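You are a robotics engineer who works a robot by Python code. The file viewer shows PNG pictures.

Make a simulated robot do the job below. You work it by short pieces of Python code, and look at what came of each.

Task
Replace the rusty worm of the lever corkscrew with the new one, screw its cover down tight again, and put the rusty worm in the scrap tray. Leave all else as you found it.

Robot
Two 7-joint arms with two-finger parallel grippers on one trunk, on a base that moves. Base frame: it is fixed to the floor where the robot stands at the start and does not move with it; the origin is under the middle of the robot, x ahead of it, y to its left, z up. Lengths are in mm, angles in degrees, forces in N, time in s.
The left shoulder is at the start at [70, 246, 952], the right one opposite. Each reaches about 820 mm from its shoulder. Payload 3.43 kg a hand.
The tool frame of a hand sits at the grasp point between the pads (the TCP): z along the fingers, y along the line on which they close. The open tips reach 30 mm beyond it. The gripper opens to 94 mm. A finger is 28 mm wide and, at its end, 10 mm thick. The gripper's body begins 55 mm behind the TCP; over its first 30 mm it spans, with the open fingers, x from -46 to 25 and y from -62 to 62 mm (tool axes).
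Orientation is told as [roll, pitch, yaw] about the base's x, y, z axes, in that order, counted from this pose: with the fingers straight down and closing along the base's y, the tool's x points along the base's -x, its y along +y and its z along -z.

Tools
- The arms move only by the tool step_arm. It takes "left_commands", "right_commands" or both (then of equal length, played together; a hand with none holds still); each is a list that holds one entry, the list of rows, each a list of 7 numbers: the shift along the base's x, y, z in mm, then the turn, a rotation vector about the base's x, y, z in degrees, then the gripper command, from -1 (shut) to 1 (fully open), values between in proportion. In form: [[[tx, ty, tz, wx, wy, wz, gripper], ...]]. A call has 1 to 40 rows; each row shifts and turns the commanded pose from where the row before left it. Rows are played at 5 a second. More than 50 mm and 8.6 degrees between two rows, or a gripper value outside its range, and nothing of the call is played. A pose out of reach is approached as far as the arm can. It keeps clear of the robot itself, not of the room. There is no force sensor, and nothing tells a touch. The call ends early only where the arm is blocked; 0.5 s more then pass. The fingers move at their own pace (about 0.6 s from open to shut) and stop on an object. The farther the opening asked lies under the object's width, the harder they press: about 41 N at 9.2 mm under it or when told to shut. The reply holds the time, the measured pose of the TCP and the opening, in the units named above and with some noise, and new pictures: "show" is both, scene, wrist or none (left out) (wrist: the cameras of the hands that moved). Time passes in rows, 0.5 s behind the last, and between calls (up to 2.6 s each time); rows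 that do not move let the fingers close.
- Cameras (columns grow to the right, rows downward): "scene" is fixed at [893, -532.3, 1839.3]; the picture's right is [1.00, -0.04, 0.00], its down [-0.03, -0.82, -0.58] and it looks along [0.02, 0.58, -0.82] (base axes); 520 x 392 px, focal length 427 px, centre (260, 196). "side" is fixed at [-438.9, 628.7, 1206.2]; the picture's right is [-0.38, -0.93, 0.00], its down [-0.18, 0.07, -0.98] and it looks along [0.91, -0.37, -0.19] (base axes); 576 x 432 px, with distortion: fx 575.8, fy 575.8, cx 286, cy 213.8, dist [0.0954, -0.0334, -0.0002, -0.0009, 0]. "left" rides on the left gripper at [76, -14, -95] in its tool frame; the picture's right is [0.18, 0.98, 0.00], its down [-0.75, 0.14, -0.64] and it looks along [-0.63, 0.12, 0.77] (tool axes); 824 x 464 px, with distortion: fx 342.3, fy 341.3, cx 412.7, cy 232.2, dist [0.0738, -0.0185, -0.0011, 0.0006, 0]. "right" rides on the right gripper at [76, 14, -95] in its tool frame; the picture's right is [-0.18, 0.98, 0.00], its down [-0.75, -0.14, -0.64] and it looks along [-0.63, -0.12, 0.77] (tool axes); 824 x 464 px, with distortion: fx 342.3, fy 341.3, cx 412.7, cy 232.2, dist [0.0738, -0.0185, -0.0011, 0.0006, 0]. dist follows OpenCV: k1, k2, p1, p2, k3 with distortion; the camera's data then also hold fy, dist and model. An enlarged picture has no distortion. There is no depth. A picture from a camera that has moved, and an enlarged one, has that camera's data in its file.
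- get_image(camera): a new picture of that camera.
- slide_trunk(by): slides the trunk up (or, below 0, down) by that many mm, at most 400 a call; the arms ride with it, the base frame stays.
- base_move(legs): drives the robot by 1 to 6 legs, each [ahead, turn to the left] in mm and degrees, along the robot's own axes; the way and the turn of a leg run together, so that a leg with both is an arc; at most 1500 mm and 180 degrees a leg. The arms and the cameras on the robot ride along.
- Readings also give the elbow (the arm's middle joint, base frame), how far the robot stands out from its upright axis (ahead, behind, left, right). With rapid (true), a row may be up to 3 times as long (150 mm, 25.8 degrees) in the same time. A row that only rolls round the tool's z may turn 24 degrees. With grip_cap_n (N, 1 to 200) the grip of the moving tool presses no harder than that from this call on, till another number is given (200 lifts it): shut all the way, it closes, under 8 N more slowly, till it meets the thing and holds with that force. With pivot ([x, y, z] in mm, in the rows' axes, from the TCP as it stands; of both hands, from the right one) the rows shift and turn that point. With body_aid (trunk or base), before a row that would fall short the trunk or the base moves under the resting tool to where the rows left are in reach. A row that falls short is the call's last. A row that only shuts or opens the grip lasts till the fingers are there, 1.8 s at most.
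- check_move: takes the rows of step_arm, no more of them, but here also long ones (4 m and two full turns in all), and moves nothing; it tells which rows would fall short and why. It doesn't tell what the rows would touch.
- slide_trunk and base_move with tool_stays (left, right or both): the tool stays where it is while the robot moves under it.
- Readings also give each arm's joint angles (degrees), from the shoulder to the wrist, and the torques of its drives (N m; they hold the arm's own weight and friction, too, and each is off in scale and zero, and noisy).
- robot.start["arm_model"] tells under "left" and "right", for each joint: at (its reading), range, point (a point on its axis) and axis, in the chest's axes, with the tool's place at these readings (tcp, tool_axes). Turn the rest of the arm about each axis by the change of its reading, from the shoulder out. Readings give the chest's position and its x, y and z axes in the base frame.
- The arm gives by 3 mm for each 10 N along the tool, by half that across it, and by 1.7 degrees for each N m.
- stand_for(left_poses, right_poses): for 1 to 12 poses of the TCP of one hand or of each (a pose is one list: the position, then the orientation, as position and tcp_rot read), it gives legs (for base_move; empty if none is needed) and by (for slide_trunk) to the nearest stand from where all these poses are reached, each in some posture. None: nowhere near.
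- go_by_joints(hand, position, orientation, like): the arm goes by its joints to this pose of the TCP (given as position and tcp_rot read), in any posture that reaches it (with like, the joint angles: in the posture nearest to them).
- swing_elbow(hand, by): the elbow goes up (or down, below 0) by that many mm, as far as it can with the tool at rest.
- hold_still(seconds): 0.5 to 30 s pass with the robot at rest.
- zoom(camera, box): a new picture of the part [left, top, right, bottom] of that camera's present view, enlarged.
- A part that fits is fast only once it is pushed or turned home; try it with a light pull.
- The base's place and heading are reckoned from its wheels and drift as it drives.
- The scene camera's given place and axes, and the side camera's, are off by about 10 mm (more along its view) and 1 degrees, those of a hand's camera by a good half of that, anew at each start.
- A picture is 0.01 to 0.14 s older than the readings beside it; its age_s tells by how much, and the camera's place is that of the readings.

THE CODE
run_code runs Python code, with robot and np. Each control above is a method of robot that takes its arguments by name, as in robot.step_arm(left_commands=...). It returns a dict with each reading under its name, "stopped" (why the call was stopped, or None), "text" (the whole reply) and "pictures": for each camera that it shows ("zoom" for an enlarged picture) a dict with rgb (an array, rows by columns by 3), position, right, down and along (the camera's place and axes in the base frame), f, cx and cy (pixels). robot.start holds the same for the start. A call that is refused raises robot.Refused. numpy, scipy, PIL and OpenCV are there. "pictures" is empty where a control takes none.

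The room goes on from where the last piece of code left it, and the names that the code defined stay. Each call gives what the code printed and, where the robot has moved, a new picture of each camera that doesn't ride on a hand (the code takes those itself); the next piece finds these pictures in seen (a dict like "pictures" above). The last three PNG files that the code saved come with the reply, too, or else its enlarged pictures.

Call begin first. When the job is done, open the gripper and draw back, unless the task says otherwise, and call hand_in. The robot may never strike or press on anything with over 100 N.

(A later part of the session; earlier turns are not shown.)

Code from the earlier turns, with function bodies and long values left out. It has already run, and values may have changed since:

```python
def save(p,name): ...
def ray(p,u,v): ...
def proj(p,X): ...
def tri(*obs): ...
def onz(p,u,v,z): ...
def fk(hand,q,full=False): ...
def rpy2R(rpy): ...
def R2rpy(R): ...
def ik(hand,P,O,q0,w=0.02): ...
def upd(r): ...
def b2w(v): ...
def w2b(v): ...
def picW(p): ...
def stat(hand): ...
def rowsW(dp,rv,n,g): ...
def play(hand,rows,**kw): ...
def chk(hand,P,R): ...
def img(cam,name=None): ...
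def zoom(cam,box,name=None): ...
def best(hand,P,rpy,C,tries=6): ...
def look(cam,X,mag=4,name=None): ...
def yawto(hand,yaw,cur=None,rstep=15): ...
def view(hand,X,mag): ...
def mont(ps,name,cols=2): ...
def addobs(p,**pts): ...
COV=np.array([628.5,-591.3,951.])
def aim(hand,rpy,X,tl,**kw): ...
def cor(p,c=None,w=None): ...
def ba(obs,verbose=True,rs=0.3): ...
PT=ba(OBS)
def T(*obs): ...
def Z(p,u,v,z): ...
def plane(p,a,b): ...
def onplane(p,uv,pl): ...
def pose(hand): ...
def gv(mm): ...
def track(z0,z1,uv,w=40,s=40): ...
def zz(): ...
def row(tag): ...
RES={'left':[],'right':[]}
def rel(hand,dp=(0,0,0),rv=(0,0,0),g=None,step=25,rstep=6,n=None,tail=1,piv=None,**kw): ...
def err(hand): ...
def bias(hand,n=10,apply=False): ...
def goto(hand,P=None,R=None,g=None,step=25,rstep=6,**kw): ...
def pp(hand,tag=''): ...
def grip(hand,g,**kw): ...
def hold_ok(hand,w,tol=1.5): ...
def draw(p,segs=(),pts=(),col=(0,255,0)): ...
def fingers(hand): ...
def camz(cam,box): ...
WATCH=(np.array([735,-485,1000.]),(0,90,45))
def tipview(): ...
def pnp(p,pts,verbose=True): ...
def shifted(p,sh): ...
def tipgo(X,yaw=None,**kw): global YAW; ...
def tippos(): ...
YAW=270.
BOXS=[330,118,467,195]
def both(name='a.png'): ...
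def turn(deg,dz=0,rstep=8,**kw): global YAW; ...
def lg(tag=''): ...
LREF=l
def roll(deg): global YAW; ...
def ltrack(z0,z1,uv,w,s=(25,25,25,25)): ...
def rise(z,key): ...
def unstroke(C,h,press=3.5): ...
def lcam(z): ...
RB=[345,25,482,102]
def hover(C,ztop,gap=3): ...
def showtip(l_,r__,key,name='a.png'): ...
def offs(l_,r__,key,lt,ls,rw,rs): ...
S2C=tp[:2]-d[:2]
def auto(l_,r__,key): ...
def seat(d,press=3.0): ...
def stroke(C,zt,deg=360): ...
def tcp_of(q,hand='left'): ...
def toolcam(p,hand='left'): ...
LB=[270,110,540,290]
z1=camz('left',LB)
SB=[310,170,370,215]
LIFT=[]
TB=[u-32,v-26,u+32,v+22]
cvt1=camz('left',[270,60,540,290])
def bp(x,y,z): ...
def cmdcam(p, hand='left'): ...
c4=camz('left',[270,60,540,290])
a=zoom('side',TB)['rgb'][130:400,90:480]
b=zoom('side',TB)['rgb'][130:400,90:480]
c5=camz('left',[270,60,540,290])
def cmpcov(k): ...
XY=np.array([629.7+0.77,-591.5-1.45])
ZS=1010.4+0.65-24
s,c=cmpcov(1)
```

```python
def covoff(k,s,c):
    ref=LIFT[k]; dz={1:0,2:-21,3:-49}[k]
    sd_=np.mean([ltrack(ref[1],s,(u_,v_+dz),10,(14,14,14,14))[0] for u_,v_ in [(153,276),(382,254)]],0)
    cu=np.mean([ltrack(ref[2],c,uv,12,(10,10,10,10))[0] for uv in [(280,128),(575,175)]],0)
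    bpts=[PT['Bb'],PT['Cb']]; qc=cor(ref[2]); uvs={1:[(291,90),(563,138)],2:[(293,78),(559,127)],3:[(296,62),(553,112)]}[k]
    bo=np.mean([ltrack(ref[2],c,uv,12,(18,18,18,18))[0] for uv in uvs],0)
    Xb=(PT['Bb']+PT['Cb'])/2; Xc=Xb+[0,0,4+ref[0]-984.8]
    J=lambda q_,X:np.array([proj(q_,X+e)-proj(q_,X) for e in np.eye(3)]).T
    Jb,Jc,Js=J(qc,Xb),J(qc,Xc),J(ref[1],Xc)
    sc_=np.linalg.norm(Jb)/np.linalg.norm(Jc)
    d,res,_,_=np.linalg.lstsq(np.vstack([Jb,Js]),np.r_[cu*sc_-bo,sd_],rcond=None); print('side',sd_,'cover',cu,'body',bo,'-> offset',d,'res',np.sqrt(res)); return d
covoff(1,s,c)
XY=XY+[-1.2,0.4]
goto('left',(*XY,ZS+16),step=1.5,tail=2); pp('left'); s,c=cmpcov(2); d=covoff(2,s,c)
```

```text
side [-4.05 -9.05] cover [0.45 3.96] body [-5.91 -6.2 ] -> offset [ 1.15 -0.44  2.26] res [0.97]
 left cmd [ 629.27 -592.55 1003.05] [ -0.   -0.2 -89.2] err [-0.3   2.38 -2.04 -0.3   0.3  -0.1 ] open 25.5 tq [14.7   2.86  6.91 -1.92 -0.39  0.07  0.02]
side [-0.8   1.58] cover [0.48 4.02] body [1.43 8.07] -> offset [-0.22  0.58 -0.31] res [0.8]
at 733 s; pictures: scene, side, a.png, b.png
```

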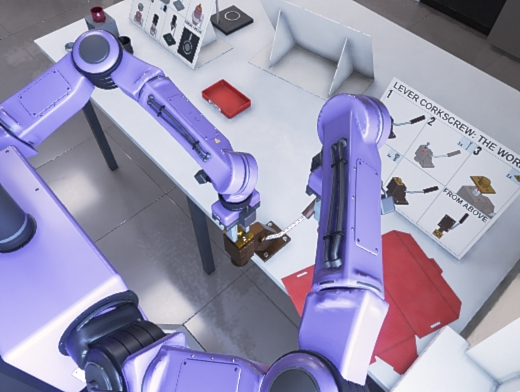

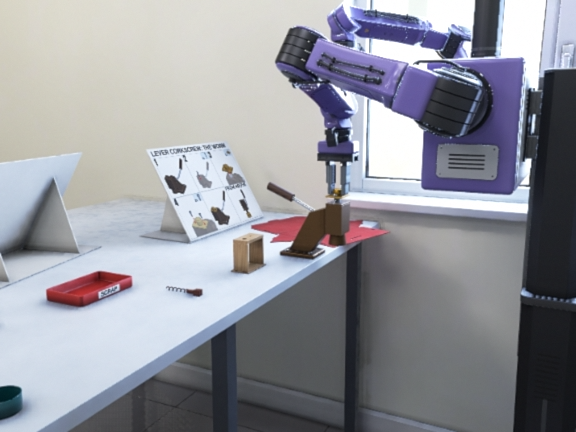

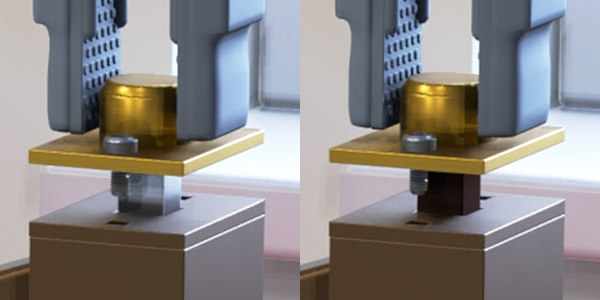

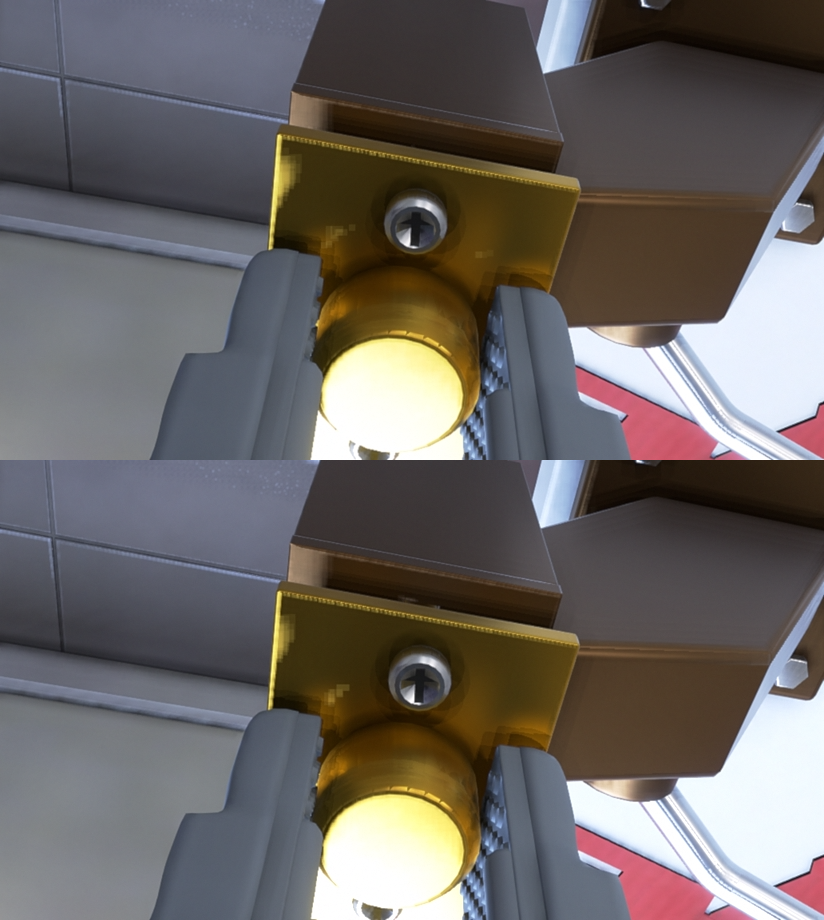

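```python
XY=XY+[0.1,-0.45]; ZS+=0.3
goto('left',(*XY,ZS+13),step=1.5,tail=2); pp('left')
goto('left',(*XY,ZS+10),step=1.5,tail=2); pp('left'); s,c=cmpcov(1); d=covoff(1,s,c)
```

```text
left cmd [ 629.37 -593.   1000.35] [ -0.   -0.2 -89.2] err [-0.78  0.67 -3.44 -0.3   0.3  -0.1 ] open 25.5 tq [14.23  2.54  7.19 -2.45 -0.36  0.16  0.07]
 left cmd [ 629.37 -593.    997.35] [ -0.   -0.2 -89.2] err [-0.67  1.89 -2.94 -0.3   0.3  -0.1 ] open 25.5 tq [14.43  2.89  7.07 -2.55 -0.28  0.07  0.08]
side [1.55 0.47] cover [0.53 4.1 ] body [3.81 2.78] -> offset [-0.43 -0.3  -0.13] res [0.44]
at 735 s; pictures: scene, side, a.png, b.png
```

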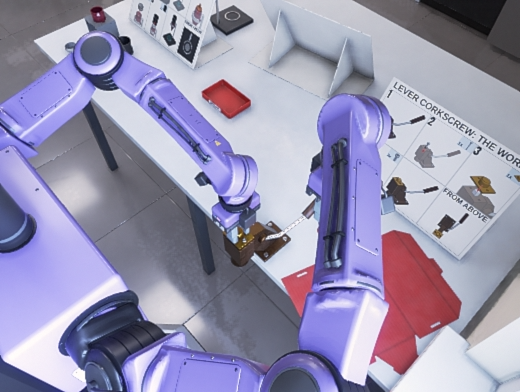

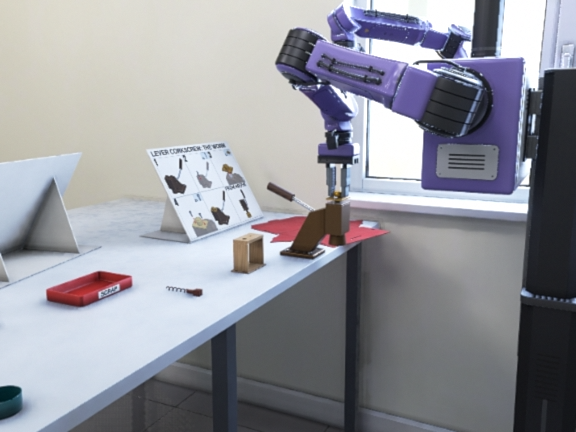

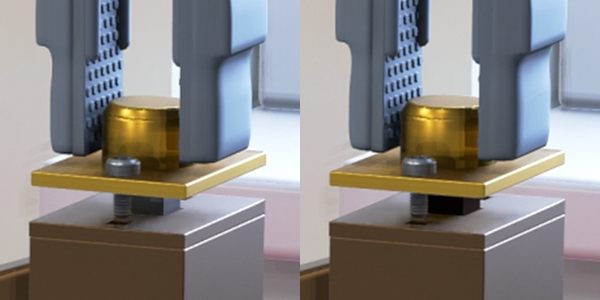

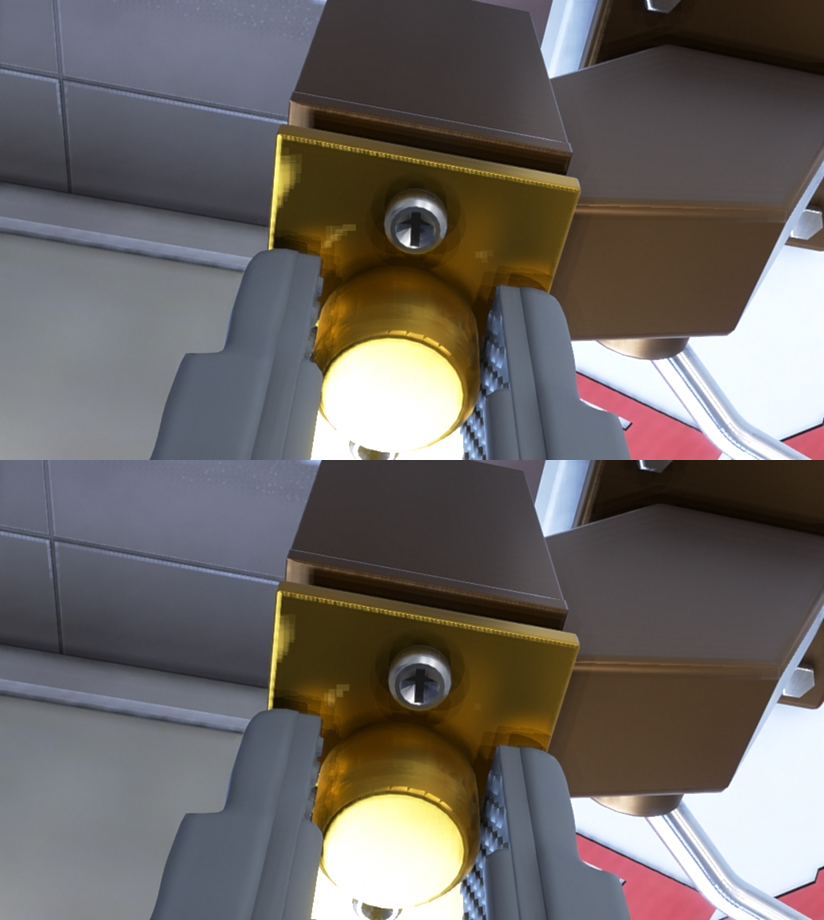

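```python
XY=XY+[0.3,0.2]; ims=[]; cs=[]
for dz in (6,3,1.2,-0.5):
    goto('left',(*XY,ZS+dz),step=1.2,tail=2); pp('left'); ims.append(zoom('side',SB)['rgb'][180:400,120:420]); cs.append(camz('left',LB))
mont(ims,'a.png',4); mont([cs[1],cs[3],z1],'b.png',1)
```

```text
left cmd [ 629.67 -592.8   993.35] [ -0.   -0.2 -89.2] err [ 0.51  0.97 -2.44 -0.3   0.3  -0.1 ] open 25.5 tq [14.75  2.25  7.28 -2.22 -0.32  0.13  0.03]
 left cmd [ 629.67 -592.8   990.35] [ -0.   -0.2 -89.2] err [-1.76  1.83 -2.44 -0.3   0.3  -0.1 ] open 25.5 tq [15.21  2.68  7.15 -2.5  -0.33  0.16  0.06]
 left cmd [ 629.67 -592.8   988.55] [ -0.   -0.2 -89.2] err [-1.27  1.8  -2.54 -0.3   0.3  -0.1 ] open 25.5 tq [14.53  2.78  7.21 -2.34 -0.35  0.05 -0.03]
 left cmd [ 629.67 -592.8   986.85] [ -0.   -0.2 -89.2] err [-0.34  2.59 -1.64 -0.31  0.4  -0.1 ] open 25.5 tq [13.92  2.46  6.33 -1.49 -0.28  0.15  0.  ]
at 739 s; pictures: scene, side, a.png, b.png
```

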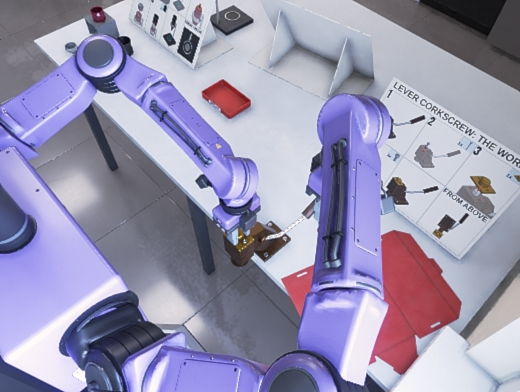

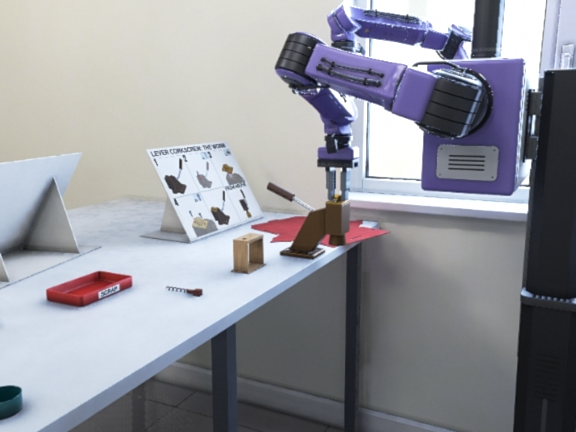

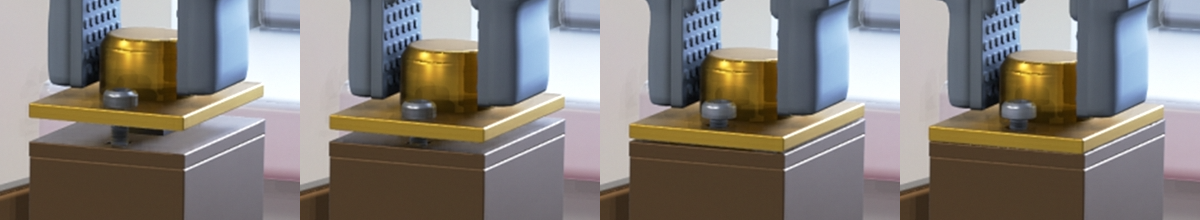

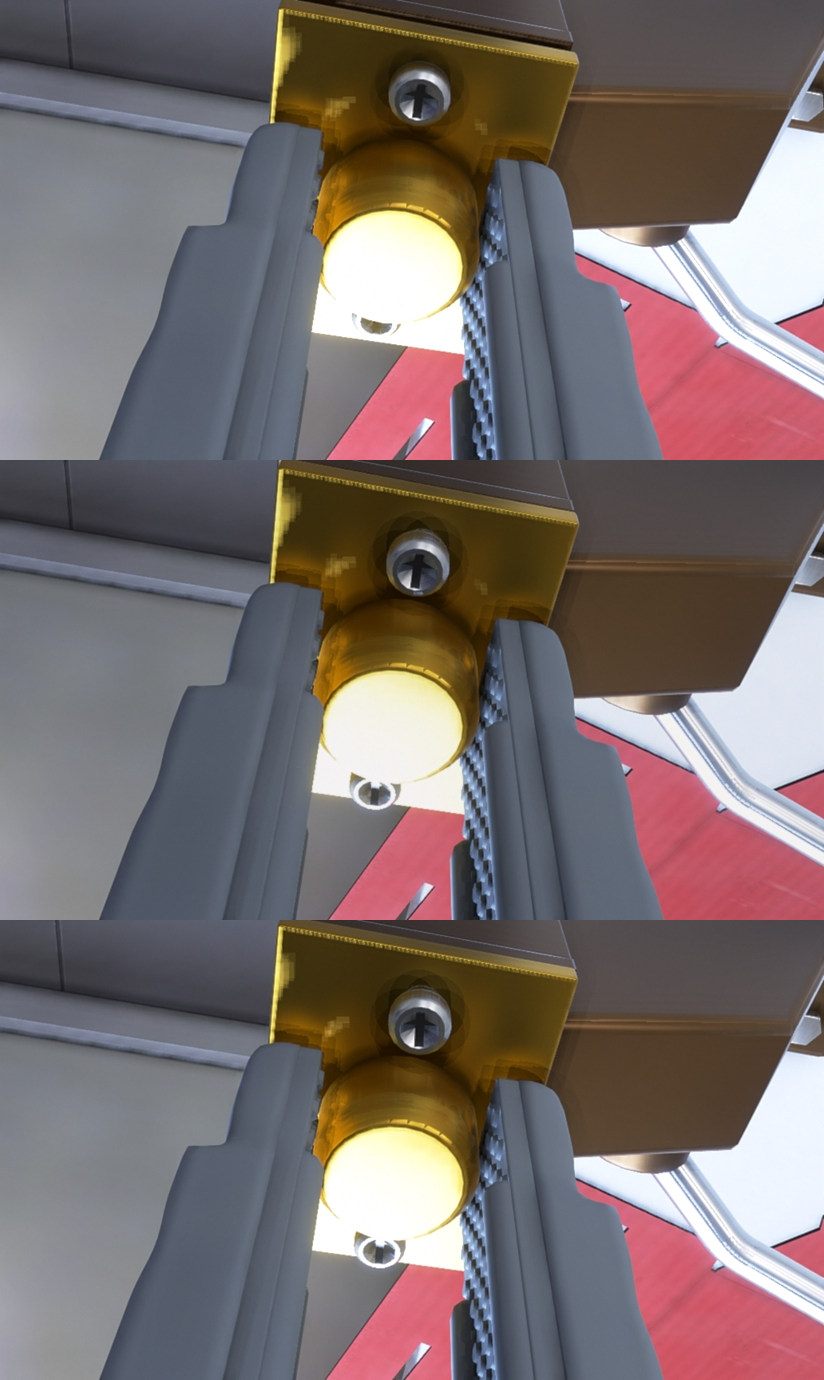

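```python
goto('left',(*XY,ZS-1.7),step=1.2,tail=2); pp('left'); goto('left',(*XY,ZS-0.3),step=1.5)
grip('left',gv(30)); grip('left',gv(42)); rel('left',(0,0,30),step=4)
goto('left',(629.7,-592,1060),step=10); RES['left']=[]
top=view('left',COV,3.3); save(top,'b.png')
goto('left',(650,-540,1090),(0,0,-20),step=12,rstep=7,g=1)
goto('left',(690,-490,1090),(0,30,30),step=12,rstep=6)
goto('left',(735,-470,1080),(0,90,45),step=12,rstep=6); bias('left',4,True)
goto('left',WATCH[0]+[1.5,0.3,0.5],(0,90,45),step=10); pp('left')
z=camz('left',BOXS); mont([z,LREF],'a.png',1); print(ltrack(LREF,z,(115,195),30,(40,40,40,40)),ltrack(LREF,z,(655,320),30,(40,40,40,40)))
```

```text
left cmd [ 629.67 -592.8   985.65] [ -0.   -0.2 -89.2] err [-0.34  2.59 -0.54 -0.21  0.6  -0.  ] open 25.5 tq [13.19  2.26  6.13 -1.98 -0.42  0.18  0.09]
left bias [-0.79  0.52 -1.32 -0.01 -0.16  0.05] sd [0.51 0.37 0.21 0.31 0.14 0.15] 3
 left cmd [ 736.5 -484.7 1000.5] [-45.  90.   0.] err [-0.    0.9  -0.89 -0.15  0.13  0.2 ] open 94.0 tq [19.51 -1.09  3.67 -1.95  0.39  0.56  0.01]
(array([-5.21, -8.27], dtype=float32), 0.9876912832260132) (array([-3.86, -9.89], dtype=float32), 0.9940428733825684)
at 757 s; pictures: scene, side, b.png, a.png
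```

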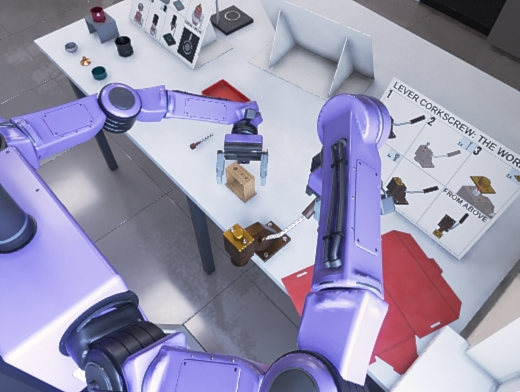

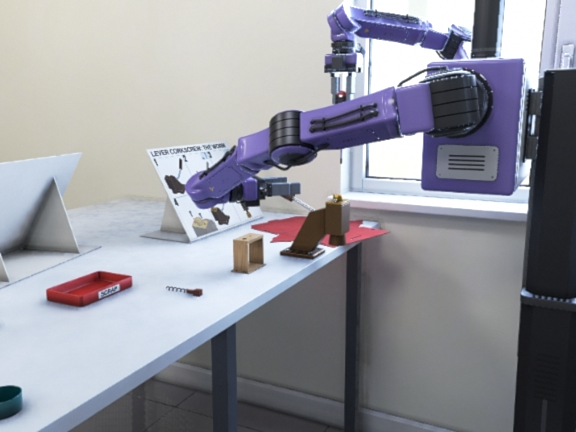

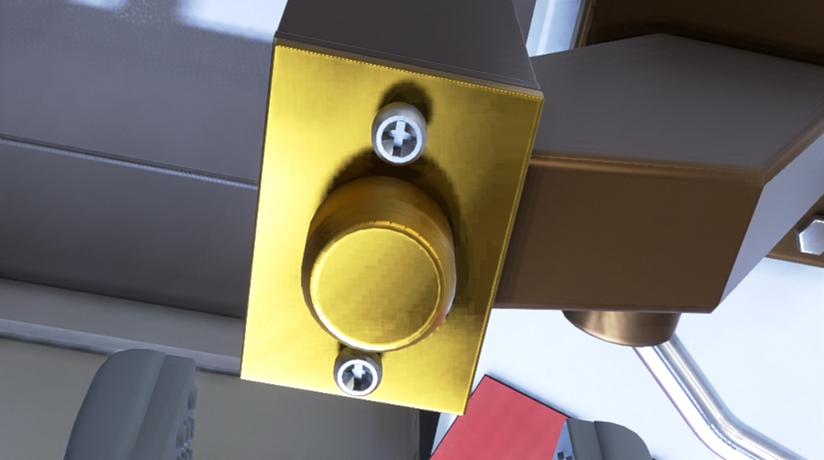

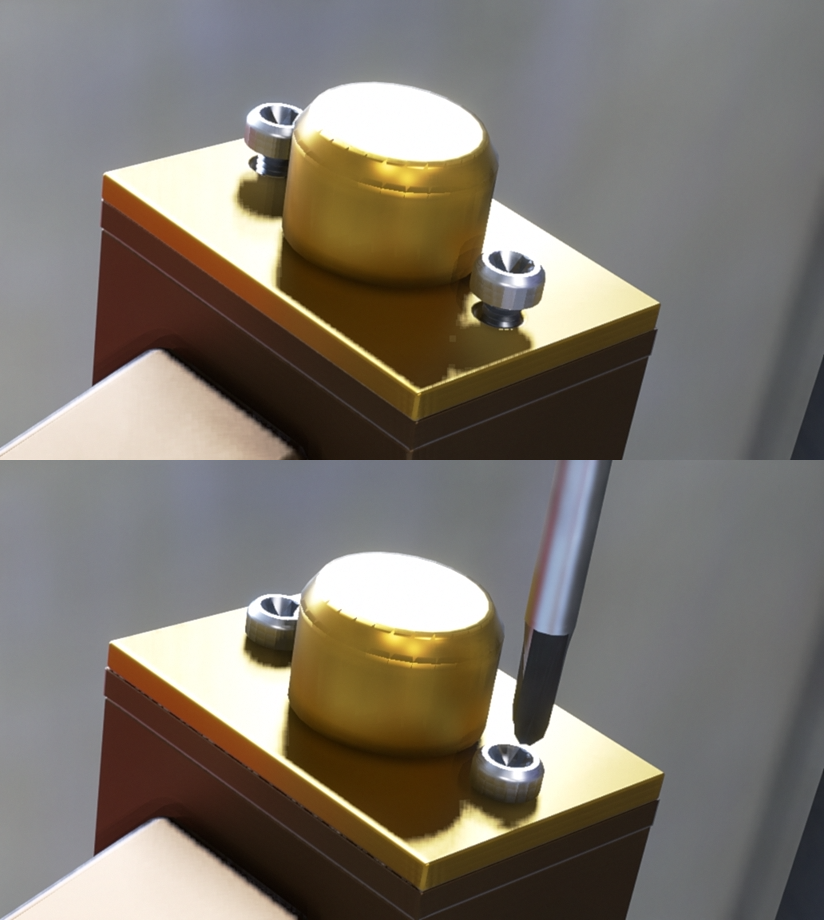

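```python
q=cor(top); H=np.array([onz(q,*uv,953.4) for uv in [(240,378),(274,44),(544,99),(464,413)]]); print(H,H.mean(0))
e1=(H[2]-H[1])+(H[3]-H[0]); e2=(H[1]-H[0])+(H[2]-H[3]); print(np.degrees(np.arctan2(e1[1],e1[0])),np.degrees(np.arctan2(-e2[0],e2[1])))
print(YAW); RES['right']=[]
goto('right',(660,-680,1225),step=12); goto('right',(629,-591,1215),step=12); hold_ok('right',31.2)
turn(189); tipgo((*S2C,995),step=8); tipgo((*S2C,980),step=5); tipgo((*S2C,972),step=4); bias('right',4); lg(); stat('right')
l1,r1=camz('left',BOXS),camz('right',RB); mont([l1,r1],'a.png',1)
```

```text
[[ 606.75 -621.41  953.4 ]
 [ 605.29 -561.47  953.4 ]
 [ 649.48 -560.66  953.4 ]
 [ 650.54 -620.15  953.4 ]] [ 628.02 -590.92  953.4 ]
1.3528009476608427 1.2061163209492298
90
right bias [ 1.27 -0.01  1.15  0.21 -0.02  0.02] sd [0.46 0.42 0.61 0.01 0.05 0.04] 4
 yaw 279 tipz 972.0 err [ 1.57 -0.61  0.2   0.2   0.03 -0.  ] t7 -0.21 t1 13.19 op 31.1
right P [ 629.33 -566.45 1170.5 ] rpy [ -0.    0.2 -81. ] open 31.1 q [  95.4   30.1  111.3  109.8  -20.2 -143.4 -139. ] tq [13.19  0.49  8.14 -1.06 -0.18  0.15 -0.21]
at 769 s; pictures: scene, side, a.png
```

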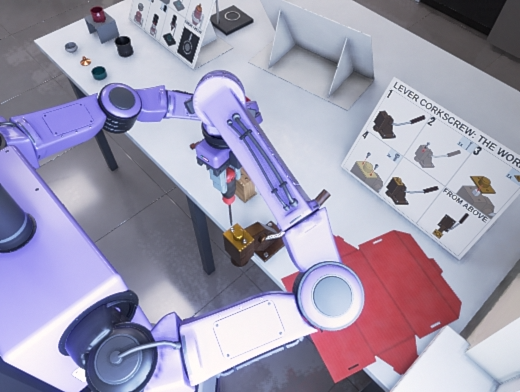

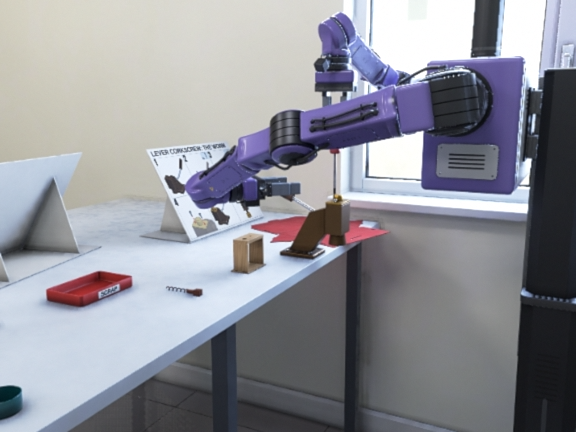

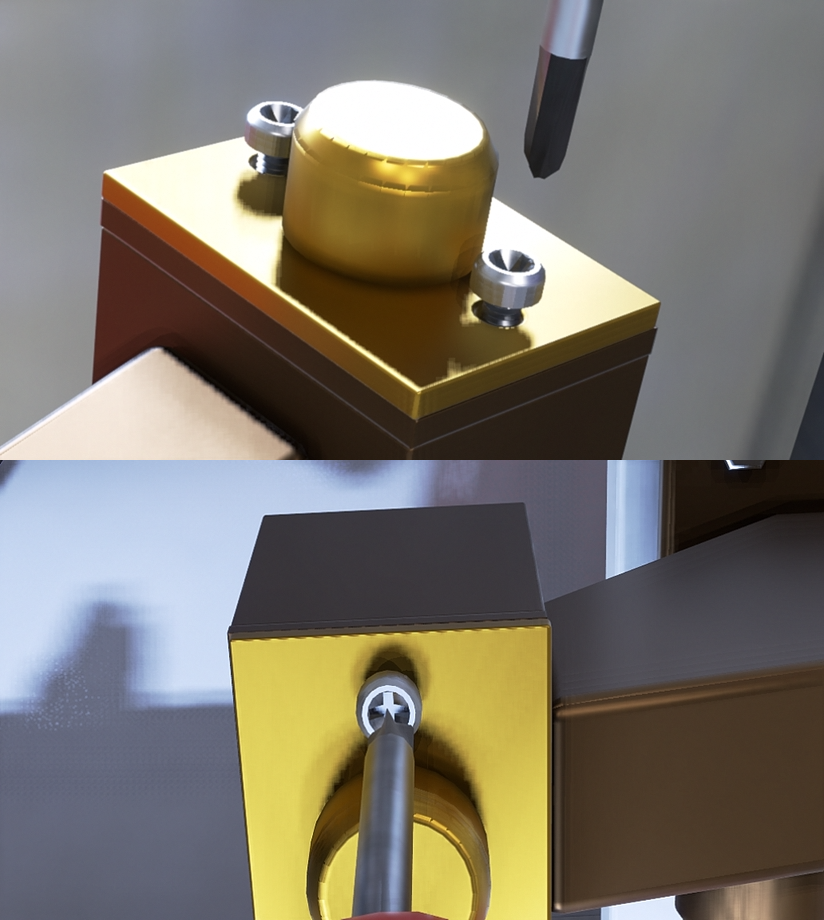

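```python
S2C=S2C+[0,-1.0]
l1,r1=hover(S2C,960.4); print(rise(l1,'S2')[:3],rise(l1,'S1')[:3]); showtip(l1,r1,'S2')
```

```text
hover yaw 279 tipz 963.4 err [ 1.11 -0.01  0.2   0.21 -0.07 -0.  ] t7 -0.2 t1 13.03 op 31.1
(3.45, -0.01, 0.87) (3.28, 0.11, 0.91)
left crop origin 430 167 right crop origin 310 160; x3
at 771 s; pictures: scene, side, a.png
```

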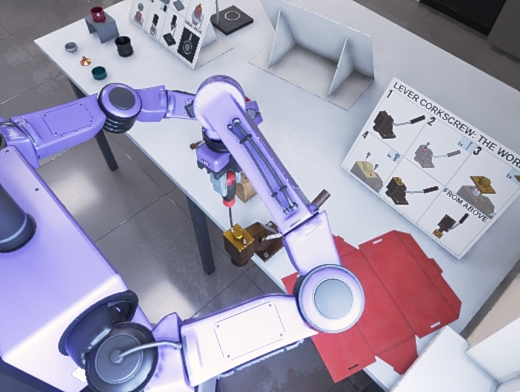

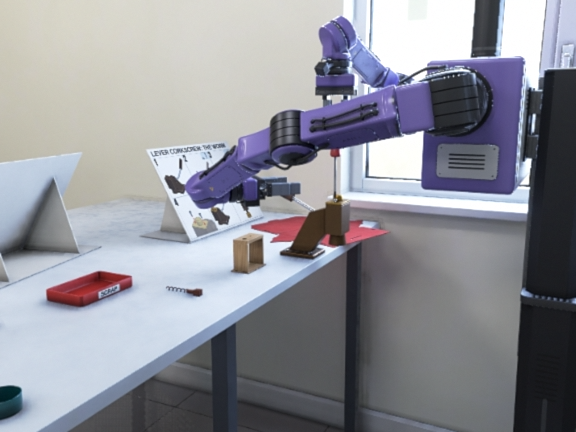

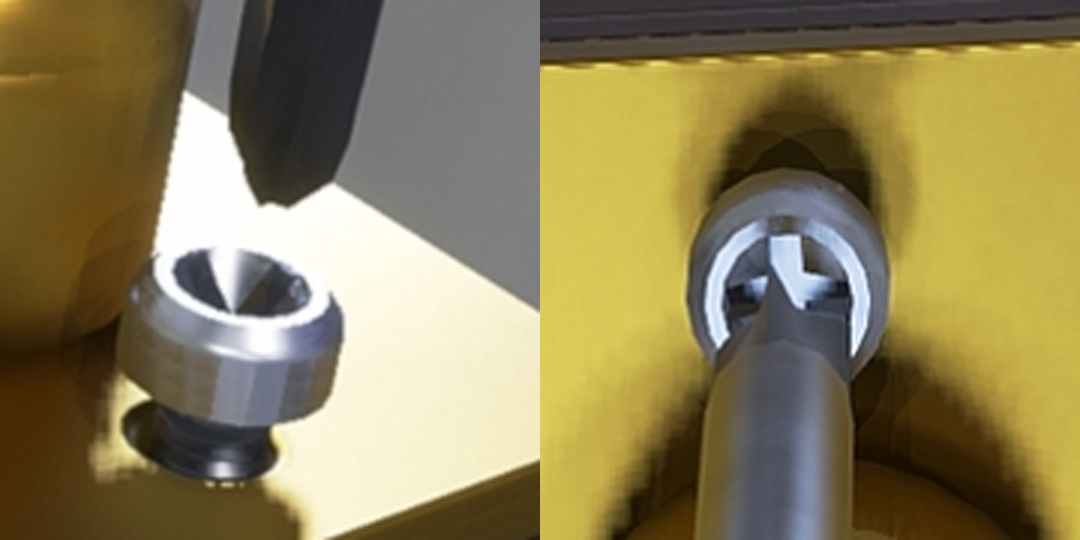

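```python
def instroke(C,zt,deg=360,parts=4):
    for i in range(parts): turn(-deg/parts); lg('turned')
    tipgo((*C,zt+12),step=3); hold_ok('right',31.1,1.0); turn(279-YAW)
    return hover(C,zt-0.8*deg/360,gap=3.5)
d=offs(l1,r1,'S2',(274,205),(241,284),(773,265),(787,308))
S2C,zt=seat(d,3.8); l1,r1=instroke(S2C,zt); print(rise(l1,'S2')[:3],rise(l1,'S1')[:3]); showtip(l1,r1,'S2')
```

```text
tip-screw [-0.56  0.45  3.77] res px [1.19]
seated yaw 279 tipz 953.0 err [ 0.07 -0.59  4.37  0.11 -0.08 -0.2 ] t7 -0.16 t1 11.33 op 31.1
turned yaw 189.0 tipz 953.0 err [-0.42  0.53  4.17  0.23 -0.17  0.4 ] t7 -0.13 t1 10.61 op 31.1
turned yaw 99.0 tipz 953.0 err [ 1.42  0.94  3.57  0.02 -0.1  -0.  ] t7 -0.15 t1 9.54 op 31.1
turned yaw 9.0 tipz 953.0 err [ 0.32  0.11  4.27 -0.21  0.07  0.  ] t7 -0.15 t1 8.5 op 31.1
turned yaw -81.0 tipz 953.0 err [ 0.8  -0.03  4.47 -0.02  0.1   0.1 ] t7 -0.14 t1 8.18 op 31.1
hover yaw 279.0 tipz 962.3 err [-0.07  0.17  0.77 -0.13  0.18  0.1 ] t7 -0.15 t1 13.65 op 31.1
(2.65, 0.0, 0.86) (3.27, 0.14, 0.91)
left crop origin 430 167 right crop origin 310 160; x3
at 798 s; pictures: scene, side, a.png
```

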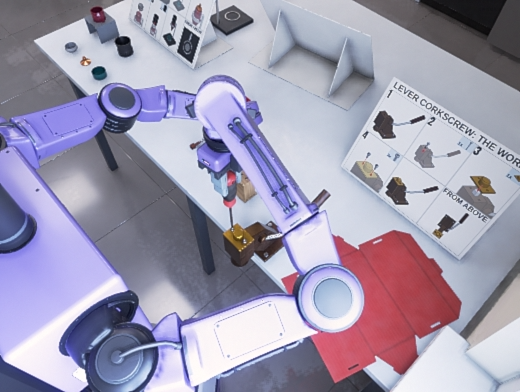

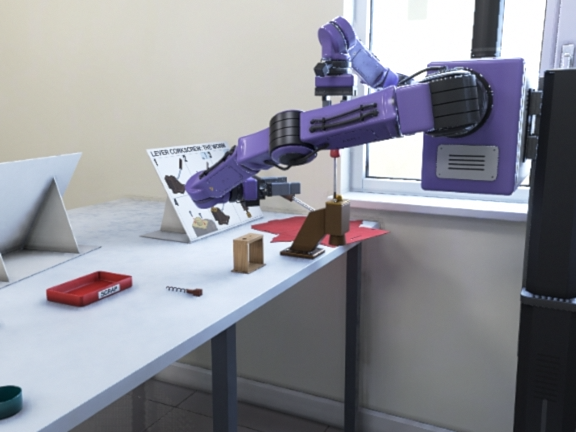

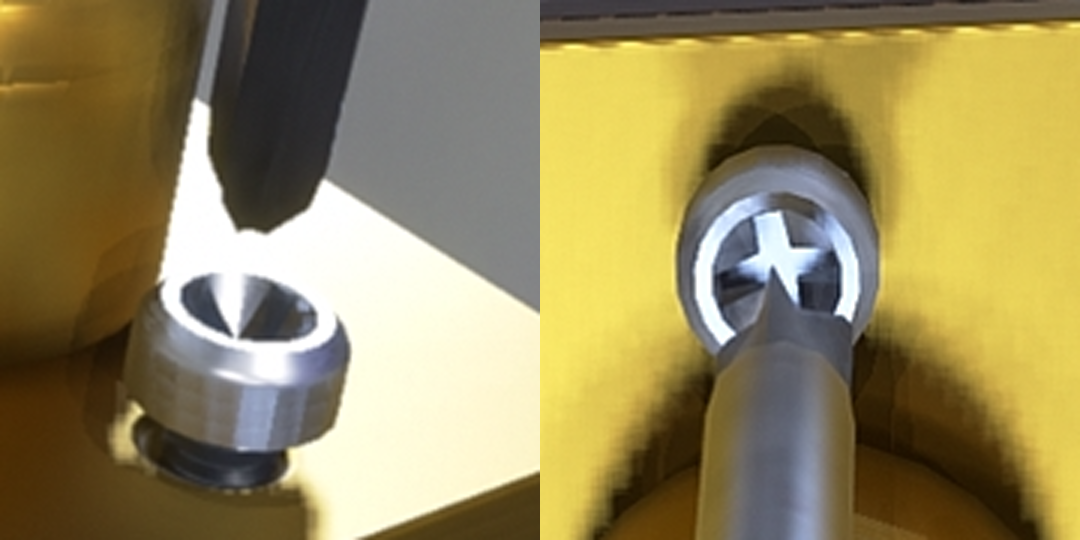

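```python
d=offs(l1,r1,'S2',(253,231),(249,308),(773,264),(776,282))
turn(10); S2C,zt=seat(d,3.8); l1,r1=instroke(S2C,zt,370); print(rise(l1,'S2')[:3],rise(l1,'S1')[:3]); showtip(l1,r1,'S2')
```

```text
tip-screw [-0.11 -0.7   3.18] res px [0.87]
seated yaw 289.0 tipz 952.6 err [-0.51 -0.47  5.25 -0.13  0.06 -0.  ] t7 -0.16 t1 10.99 op 31.1
turned yaw 196.5 tipz 952.6 err [ 0.17  0.36  4.25  0.11 -0.38  0.1 ] t7 -0.16 t1 10.52 op 31.1
turned yaw 104.0 tipz 952.6 err [ 1.83  0.49  3.15 -0.17 -0.15  0.1 ] t7 -0.11 t1 10.15 op 31.1
turned yaw 11.5 tipz 952.6 err [ 1.06 -0.16  2.95 -0.41  0.02  0.1 ] t7 -0.12 t1 9.25 op 31.1
turned yaw -81.0 tipz 952.6 err [ 1.23  1.16  3.05 -0.15  0.28  0.1 ] t7 -0.21 t1 8.17 op 31.1
hover yaw 279.0 tipz 961.8 err [ 1.04  0.15  0.87 -0.08 -0.11  0.  ] t7 -0.16 t1 13.16 op 31.1
(1.82, 0.03, 0.86) (3.27, 0.13, 0.89)
left crop origin 430 167 right crop origin 310 160; x3
at 826 s; pictures: scene, side, a.png
```

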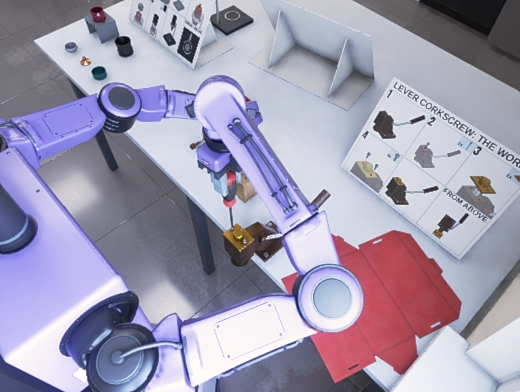

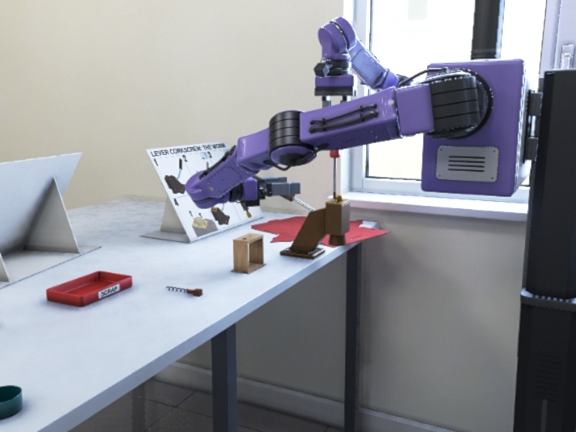

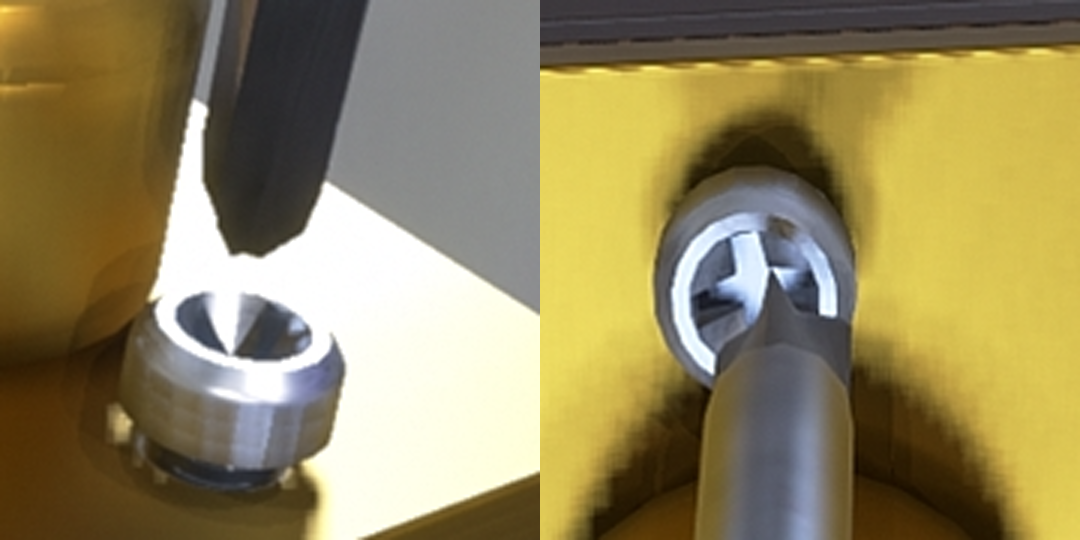

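```python
d=offs(l1,r1,'S2',(246,256),(244,328),(773,268),(754,302))
turn(10); S2C,zt2=seat(d,3.8)
for i in range(4): turn(-92.5); lg('turned')
tipgo((*S2C,zt2+12),step=3); tipgo((*S2C,985),step=4); z=camz('left',BOXS); print(rise(z,'S2')[:3])
S1C=S2C+(PT['S1']-PT['S2'])[:2]
tipgo((*S1C,985),step=8); turn(279-YAW); l1,r1=hover(S1C,960.3,3.5); showtip(l1,r1,'S1')
```

```text
tip-screw [0.88 0.04 3.6 ] res px [0.96]
seated yaw 289.0 tipz 951.6 err [ 0.56  0.72  4.07 -0.03 -0.22 -0.1 ] t7 -0.13 t1 10.64 op 31.1
turned yaw 196.5 tipz 951.6 err [ 0.25 -0.1   5.07 -0.04 -0.22  0.2 ] t7 -0.16 t1 10.77 op 31.1
turned yaw 104.0 tipz 951.6 err [ 2.19  0.06  3.67 -0.24 -0.27  0.  ] t7 -0.14 t1 9.53 op 31.1
turned yaw 11.5 tipz 951.6 err [ 0.22 -0.77  4.27 -0.31  0.04  0.4 ] t7 -0.15 t1 9.45 op 31.1
turned yaw -81.0 tipz 951.6 err [ 0.99  0.32  0.97 -0.3  -0.05  0.1 ] t7 -0.15 t1 8.25 op 31.1
(1.0, 0.03, 0.87)
hover yaw 279.0 tipz 963.8 err [ 0.64  0.27  1.2   0.    0.   -0.  ] t7 -0.17 t1 13.31 op 31.1
left crop origin 197 16 right crop origin 310 160; x3
at 858 s; pictures: scene, side, a.png
```

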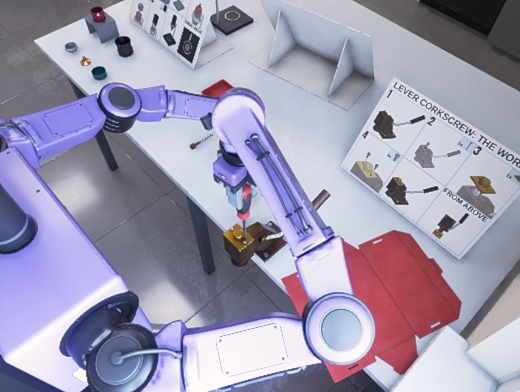

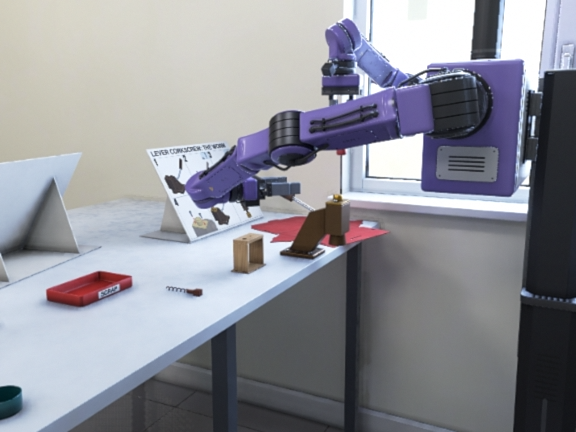

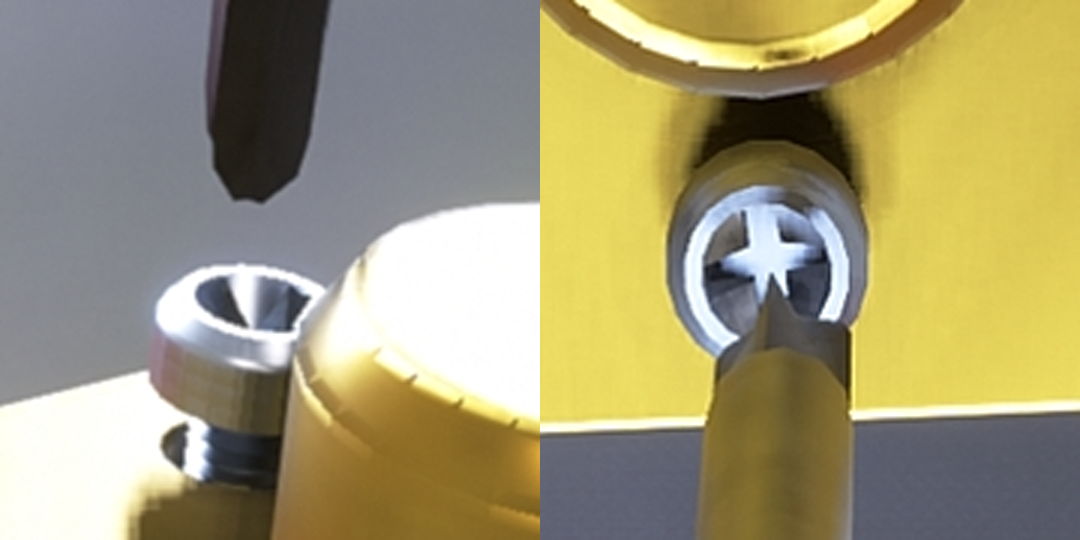

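```python
d=offs(l1,r1,'S1',(250,200),(255,303),(773,272),(767,270))
turn(8); S1C,zt=seat(d,3.8); l1,r1=instroke(S1C,zt,368); print(rise(l1,'S2')[:3],rise(l1,'S1')[:3]); showtip(l1,r1,'S1')
```

```text
tip-screw [ 0.21 -1.11  4.49] res px [0.61]
seated yaw 287.0 tipz 952.7 err [-0.68  0.98  4.89 -0.25  0.13 -0.4 ] t7 -0.19 t1 9.37 op 31.1
turned yaw 195.0 tipz 952.7 err [ 1.26 -0.32  4.59  0.24 -0.14  0.  ] t7 -0.09 t1 9.88 op 31.1
turned yaw 103.0 tipz 952.7 err [ 0.61  0.4   4.79 -0.29 -0.07 -0.1 ] t7 -0.2 t1 8.68 op 31.1
turned yaw 11.0 tipz 952.7 err [ 1.03  0.27  4.89 -0.41  0.02 -0.1 ] t7 -0.1 t1 8.35 op 31.1
turned yaw -81.0 tipz 952.7 err [ 0.28  0.04  3.89 -0.24  0.27 -0.3 ] t7 -0.15 t1 8.19 op 31.1
hover yaw 279.0 tipz 962.0 err [ 0.47  1.19  1.11  0.    0.   -0.3 ] t7 -0.14 t1 13.11 op 31.1
(1.0, 0.08, 0.87) (2.46, 0.18, 0.94)
left crop origin 197 16 right crop origin 310 160; x3
at 886 s; pictures: scene, side, a.png
```

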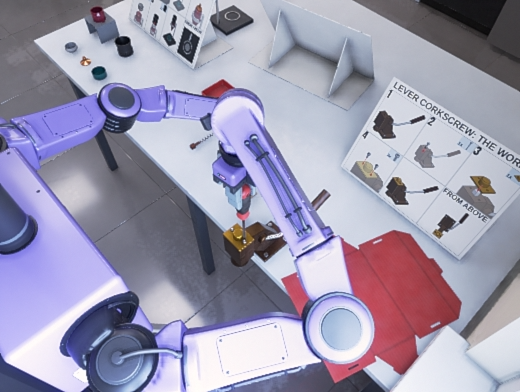

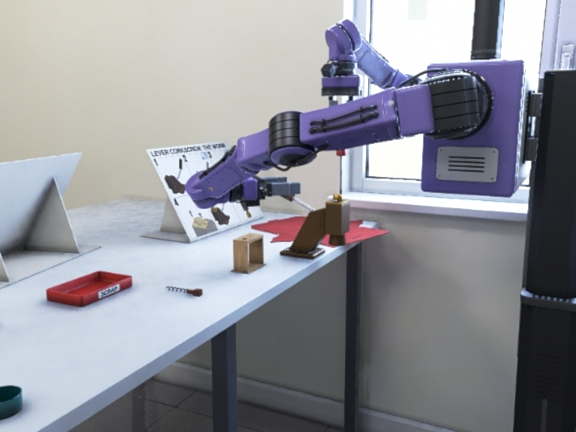

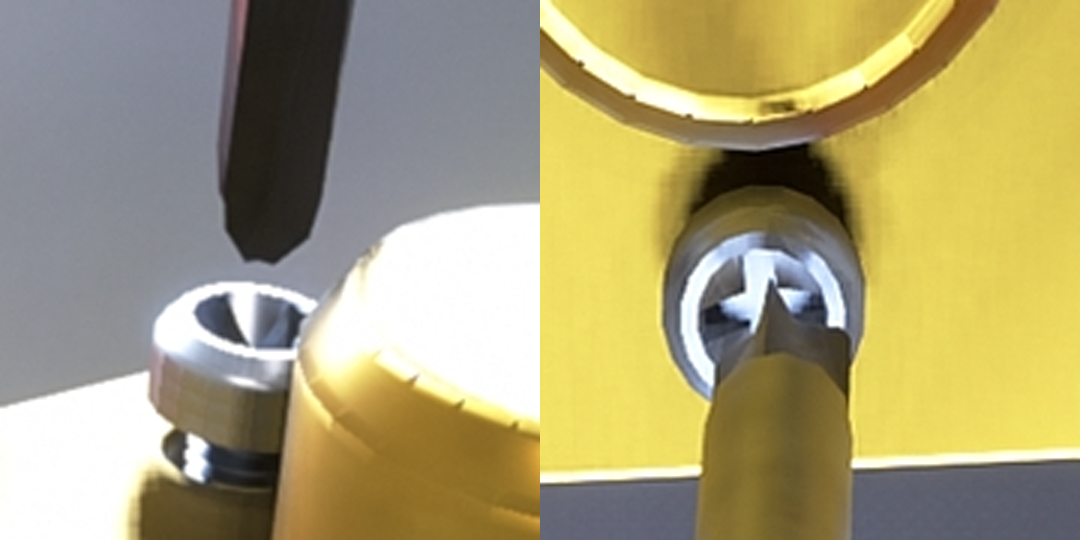

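```python
d=offs(l1,r1,'S1',(261,261),(253,321),(771,277),(762,316))
turn(8); S1C,zt=seat(d,3.8); l1,r1=instroke(S1C,zt,368); print(rise(l1,'S2')[:3],rise(l1,'S1')[:3]); showtip(l1,r1,'S1')
```

```text
tip-screw [0.36 0.24 3.09] res px [0.6]
seated yaw 287.0 tipz 952.3 err [ 1.3   0.51  5.5  -0.22  0.04 -0.5 ] t7 -0.17 t1 9.88 op 31.1
turned yaw 195.0 tipz 952.3 err [ 1.56 -0.3   3.7  -0.12 -0.34 -0.4 ] t7 -0.08 t1 9.74 op 31.1
turned yaw 103.0 tipz 952.3 err [ 2.41 -0.44  4.2  -0.25 -0.26 -0.3 ] t7 -0.15 t1 10.08 op 31.1
turned yaw 11.0 tipz 952.3 err [ 1.05 -1.29  3.4  -0.39 -0.08 -0.2 ] t7 -0.14 t1 9.08 op 31.1
turned yaw -81.0 tipz 952.3 err [ 1.54  0.56  3.9  -0.34  0.25 -0.3 ] t7 -0.11 t1 7.17 op 31.1
hover yaw 279.0 tipz 961.6 err [ 0.99  1.16  1.72 -0.02  0.1  -0.5 ] t7 -0.14 t1 12.59 op 31.1
(0.99, 0.03, 0.87) (1.65, 0.12, 0.96)
left crop origin 197 16 right crop origin 310 160; x3
at 914 s; pictures: scene, side, a.png
```

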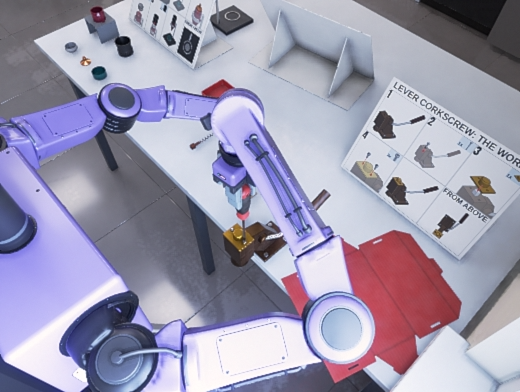

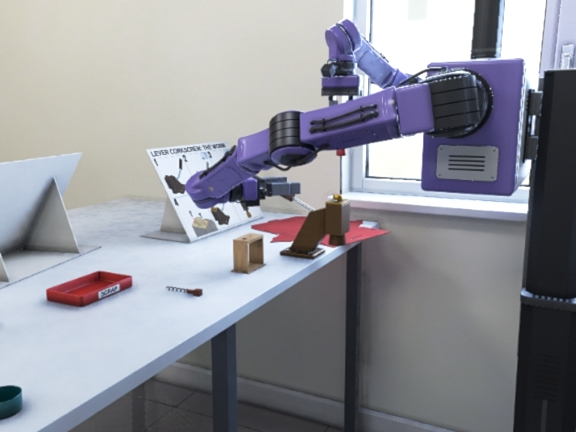

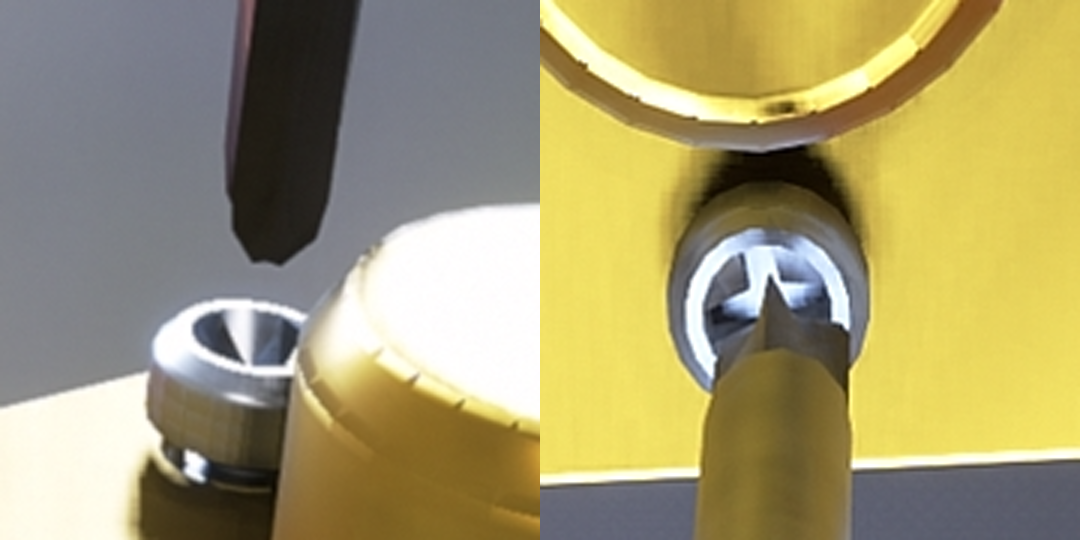

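```python
d=offs(l1,r1,'S1',(269,263),(250,338),(771,272),(767,312))
turn(10); S1C,zt=seat(d,3.8); l1,r1=instroke(S1C,zt,370); print(rise(l1,'S2')[:3],rise(l1,'S1')[:3]); showtip(l1,r1,'S1')
```

```text
tip-screw [0.14 0.53 3.93] res px [0.89]
seated yaw 289.0 tipz 951.1 err [ 0.3  -0.58  5.34 -0.19 -0.06 -0.5 ] t7 -0.19 t1 9.52 op 31.1
turned yaw 196.5 tipz 951.1 err [-0.43  0.13  4.34  0.11 -0.38 -0.3 ] t7 -0.17 t1 10.12 op 31.1
turned yaw 104.0 tipz 951.1 err [ 0.82 -0.69  4.64 -0.24 -0.27 -0.3 ] t7 -0.17 t1 9.2 op 31.1
turned yaw 11.5 tipz 951.1 err [ 0.97  0.22  4.24 -0.18 -0.14 -0.4 ] t7 -0.13 t1 8.07 op 31.1
turned yaw -81.0 tipz 951.1 err [ 1.75 -0.54  5.04 -0.13  0.18 -0.4 ] t7 -0.1 t1 8.38 op 31.1
hover yaw 279.0 tipz 960.3 err [ 1.13  0.12  1.27  0.1   0.02 -0.6 ] t7 -0.19 t1 13.36 op 31.1
(1.01, 0.07, 0.86) (0.82, 0.19, 0.98)
left crop origin 197 16 right crop origin 310 160; x3
at 942 s; pictures: scene, side, a.png
```

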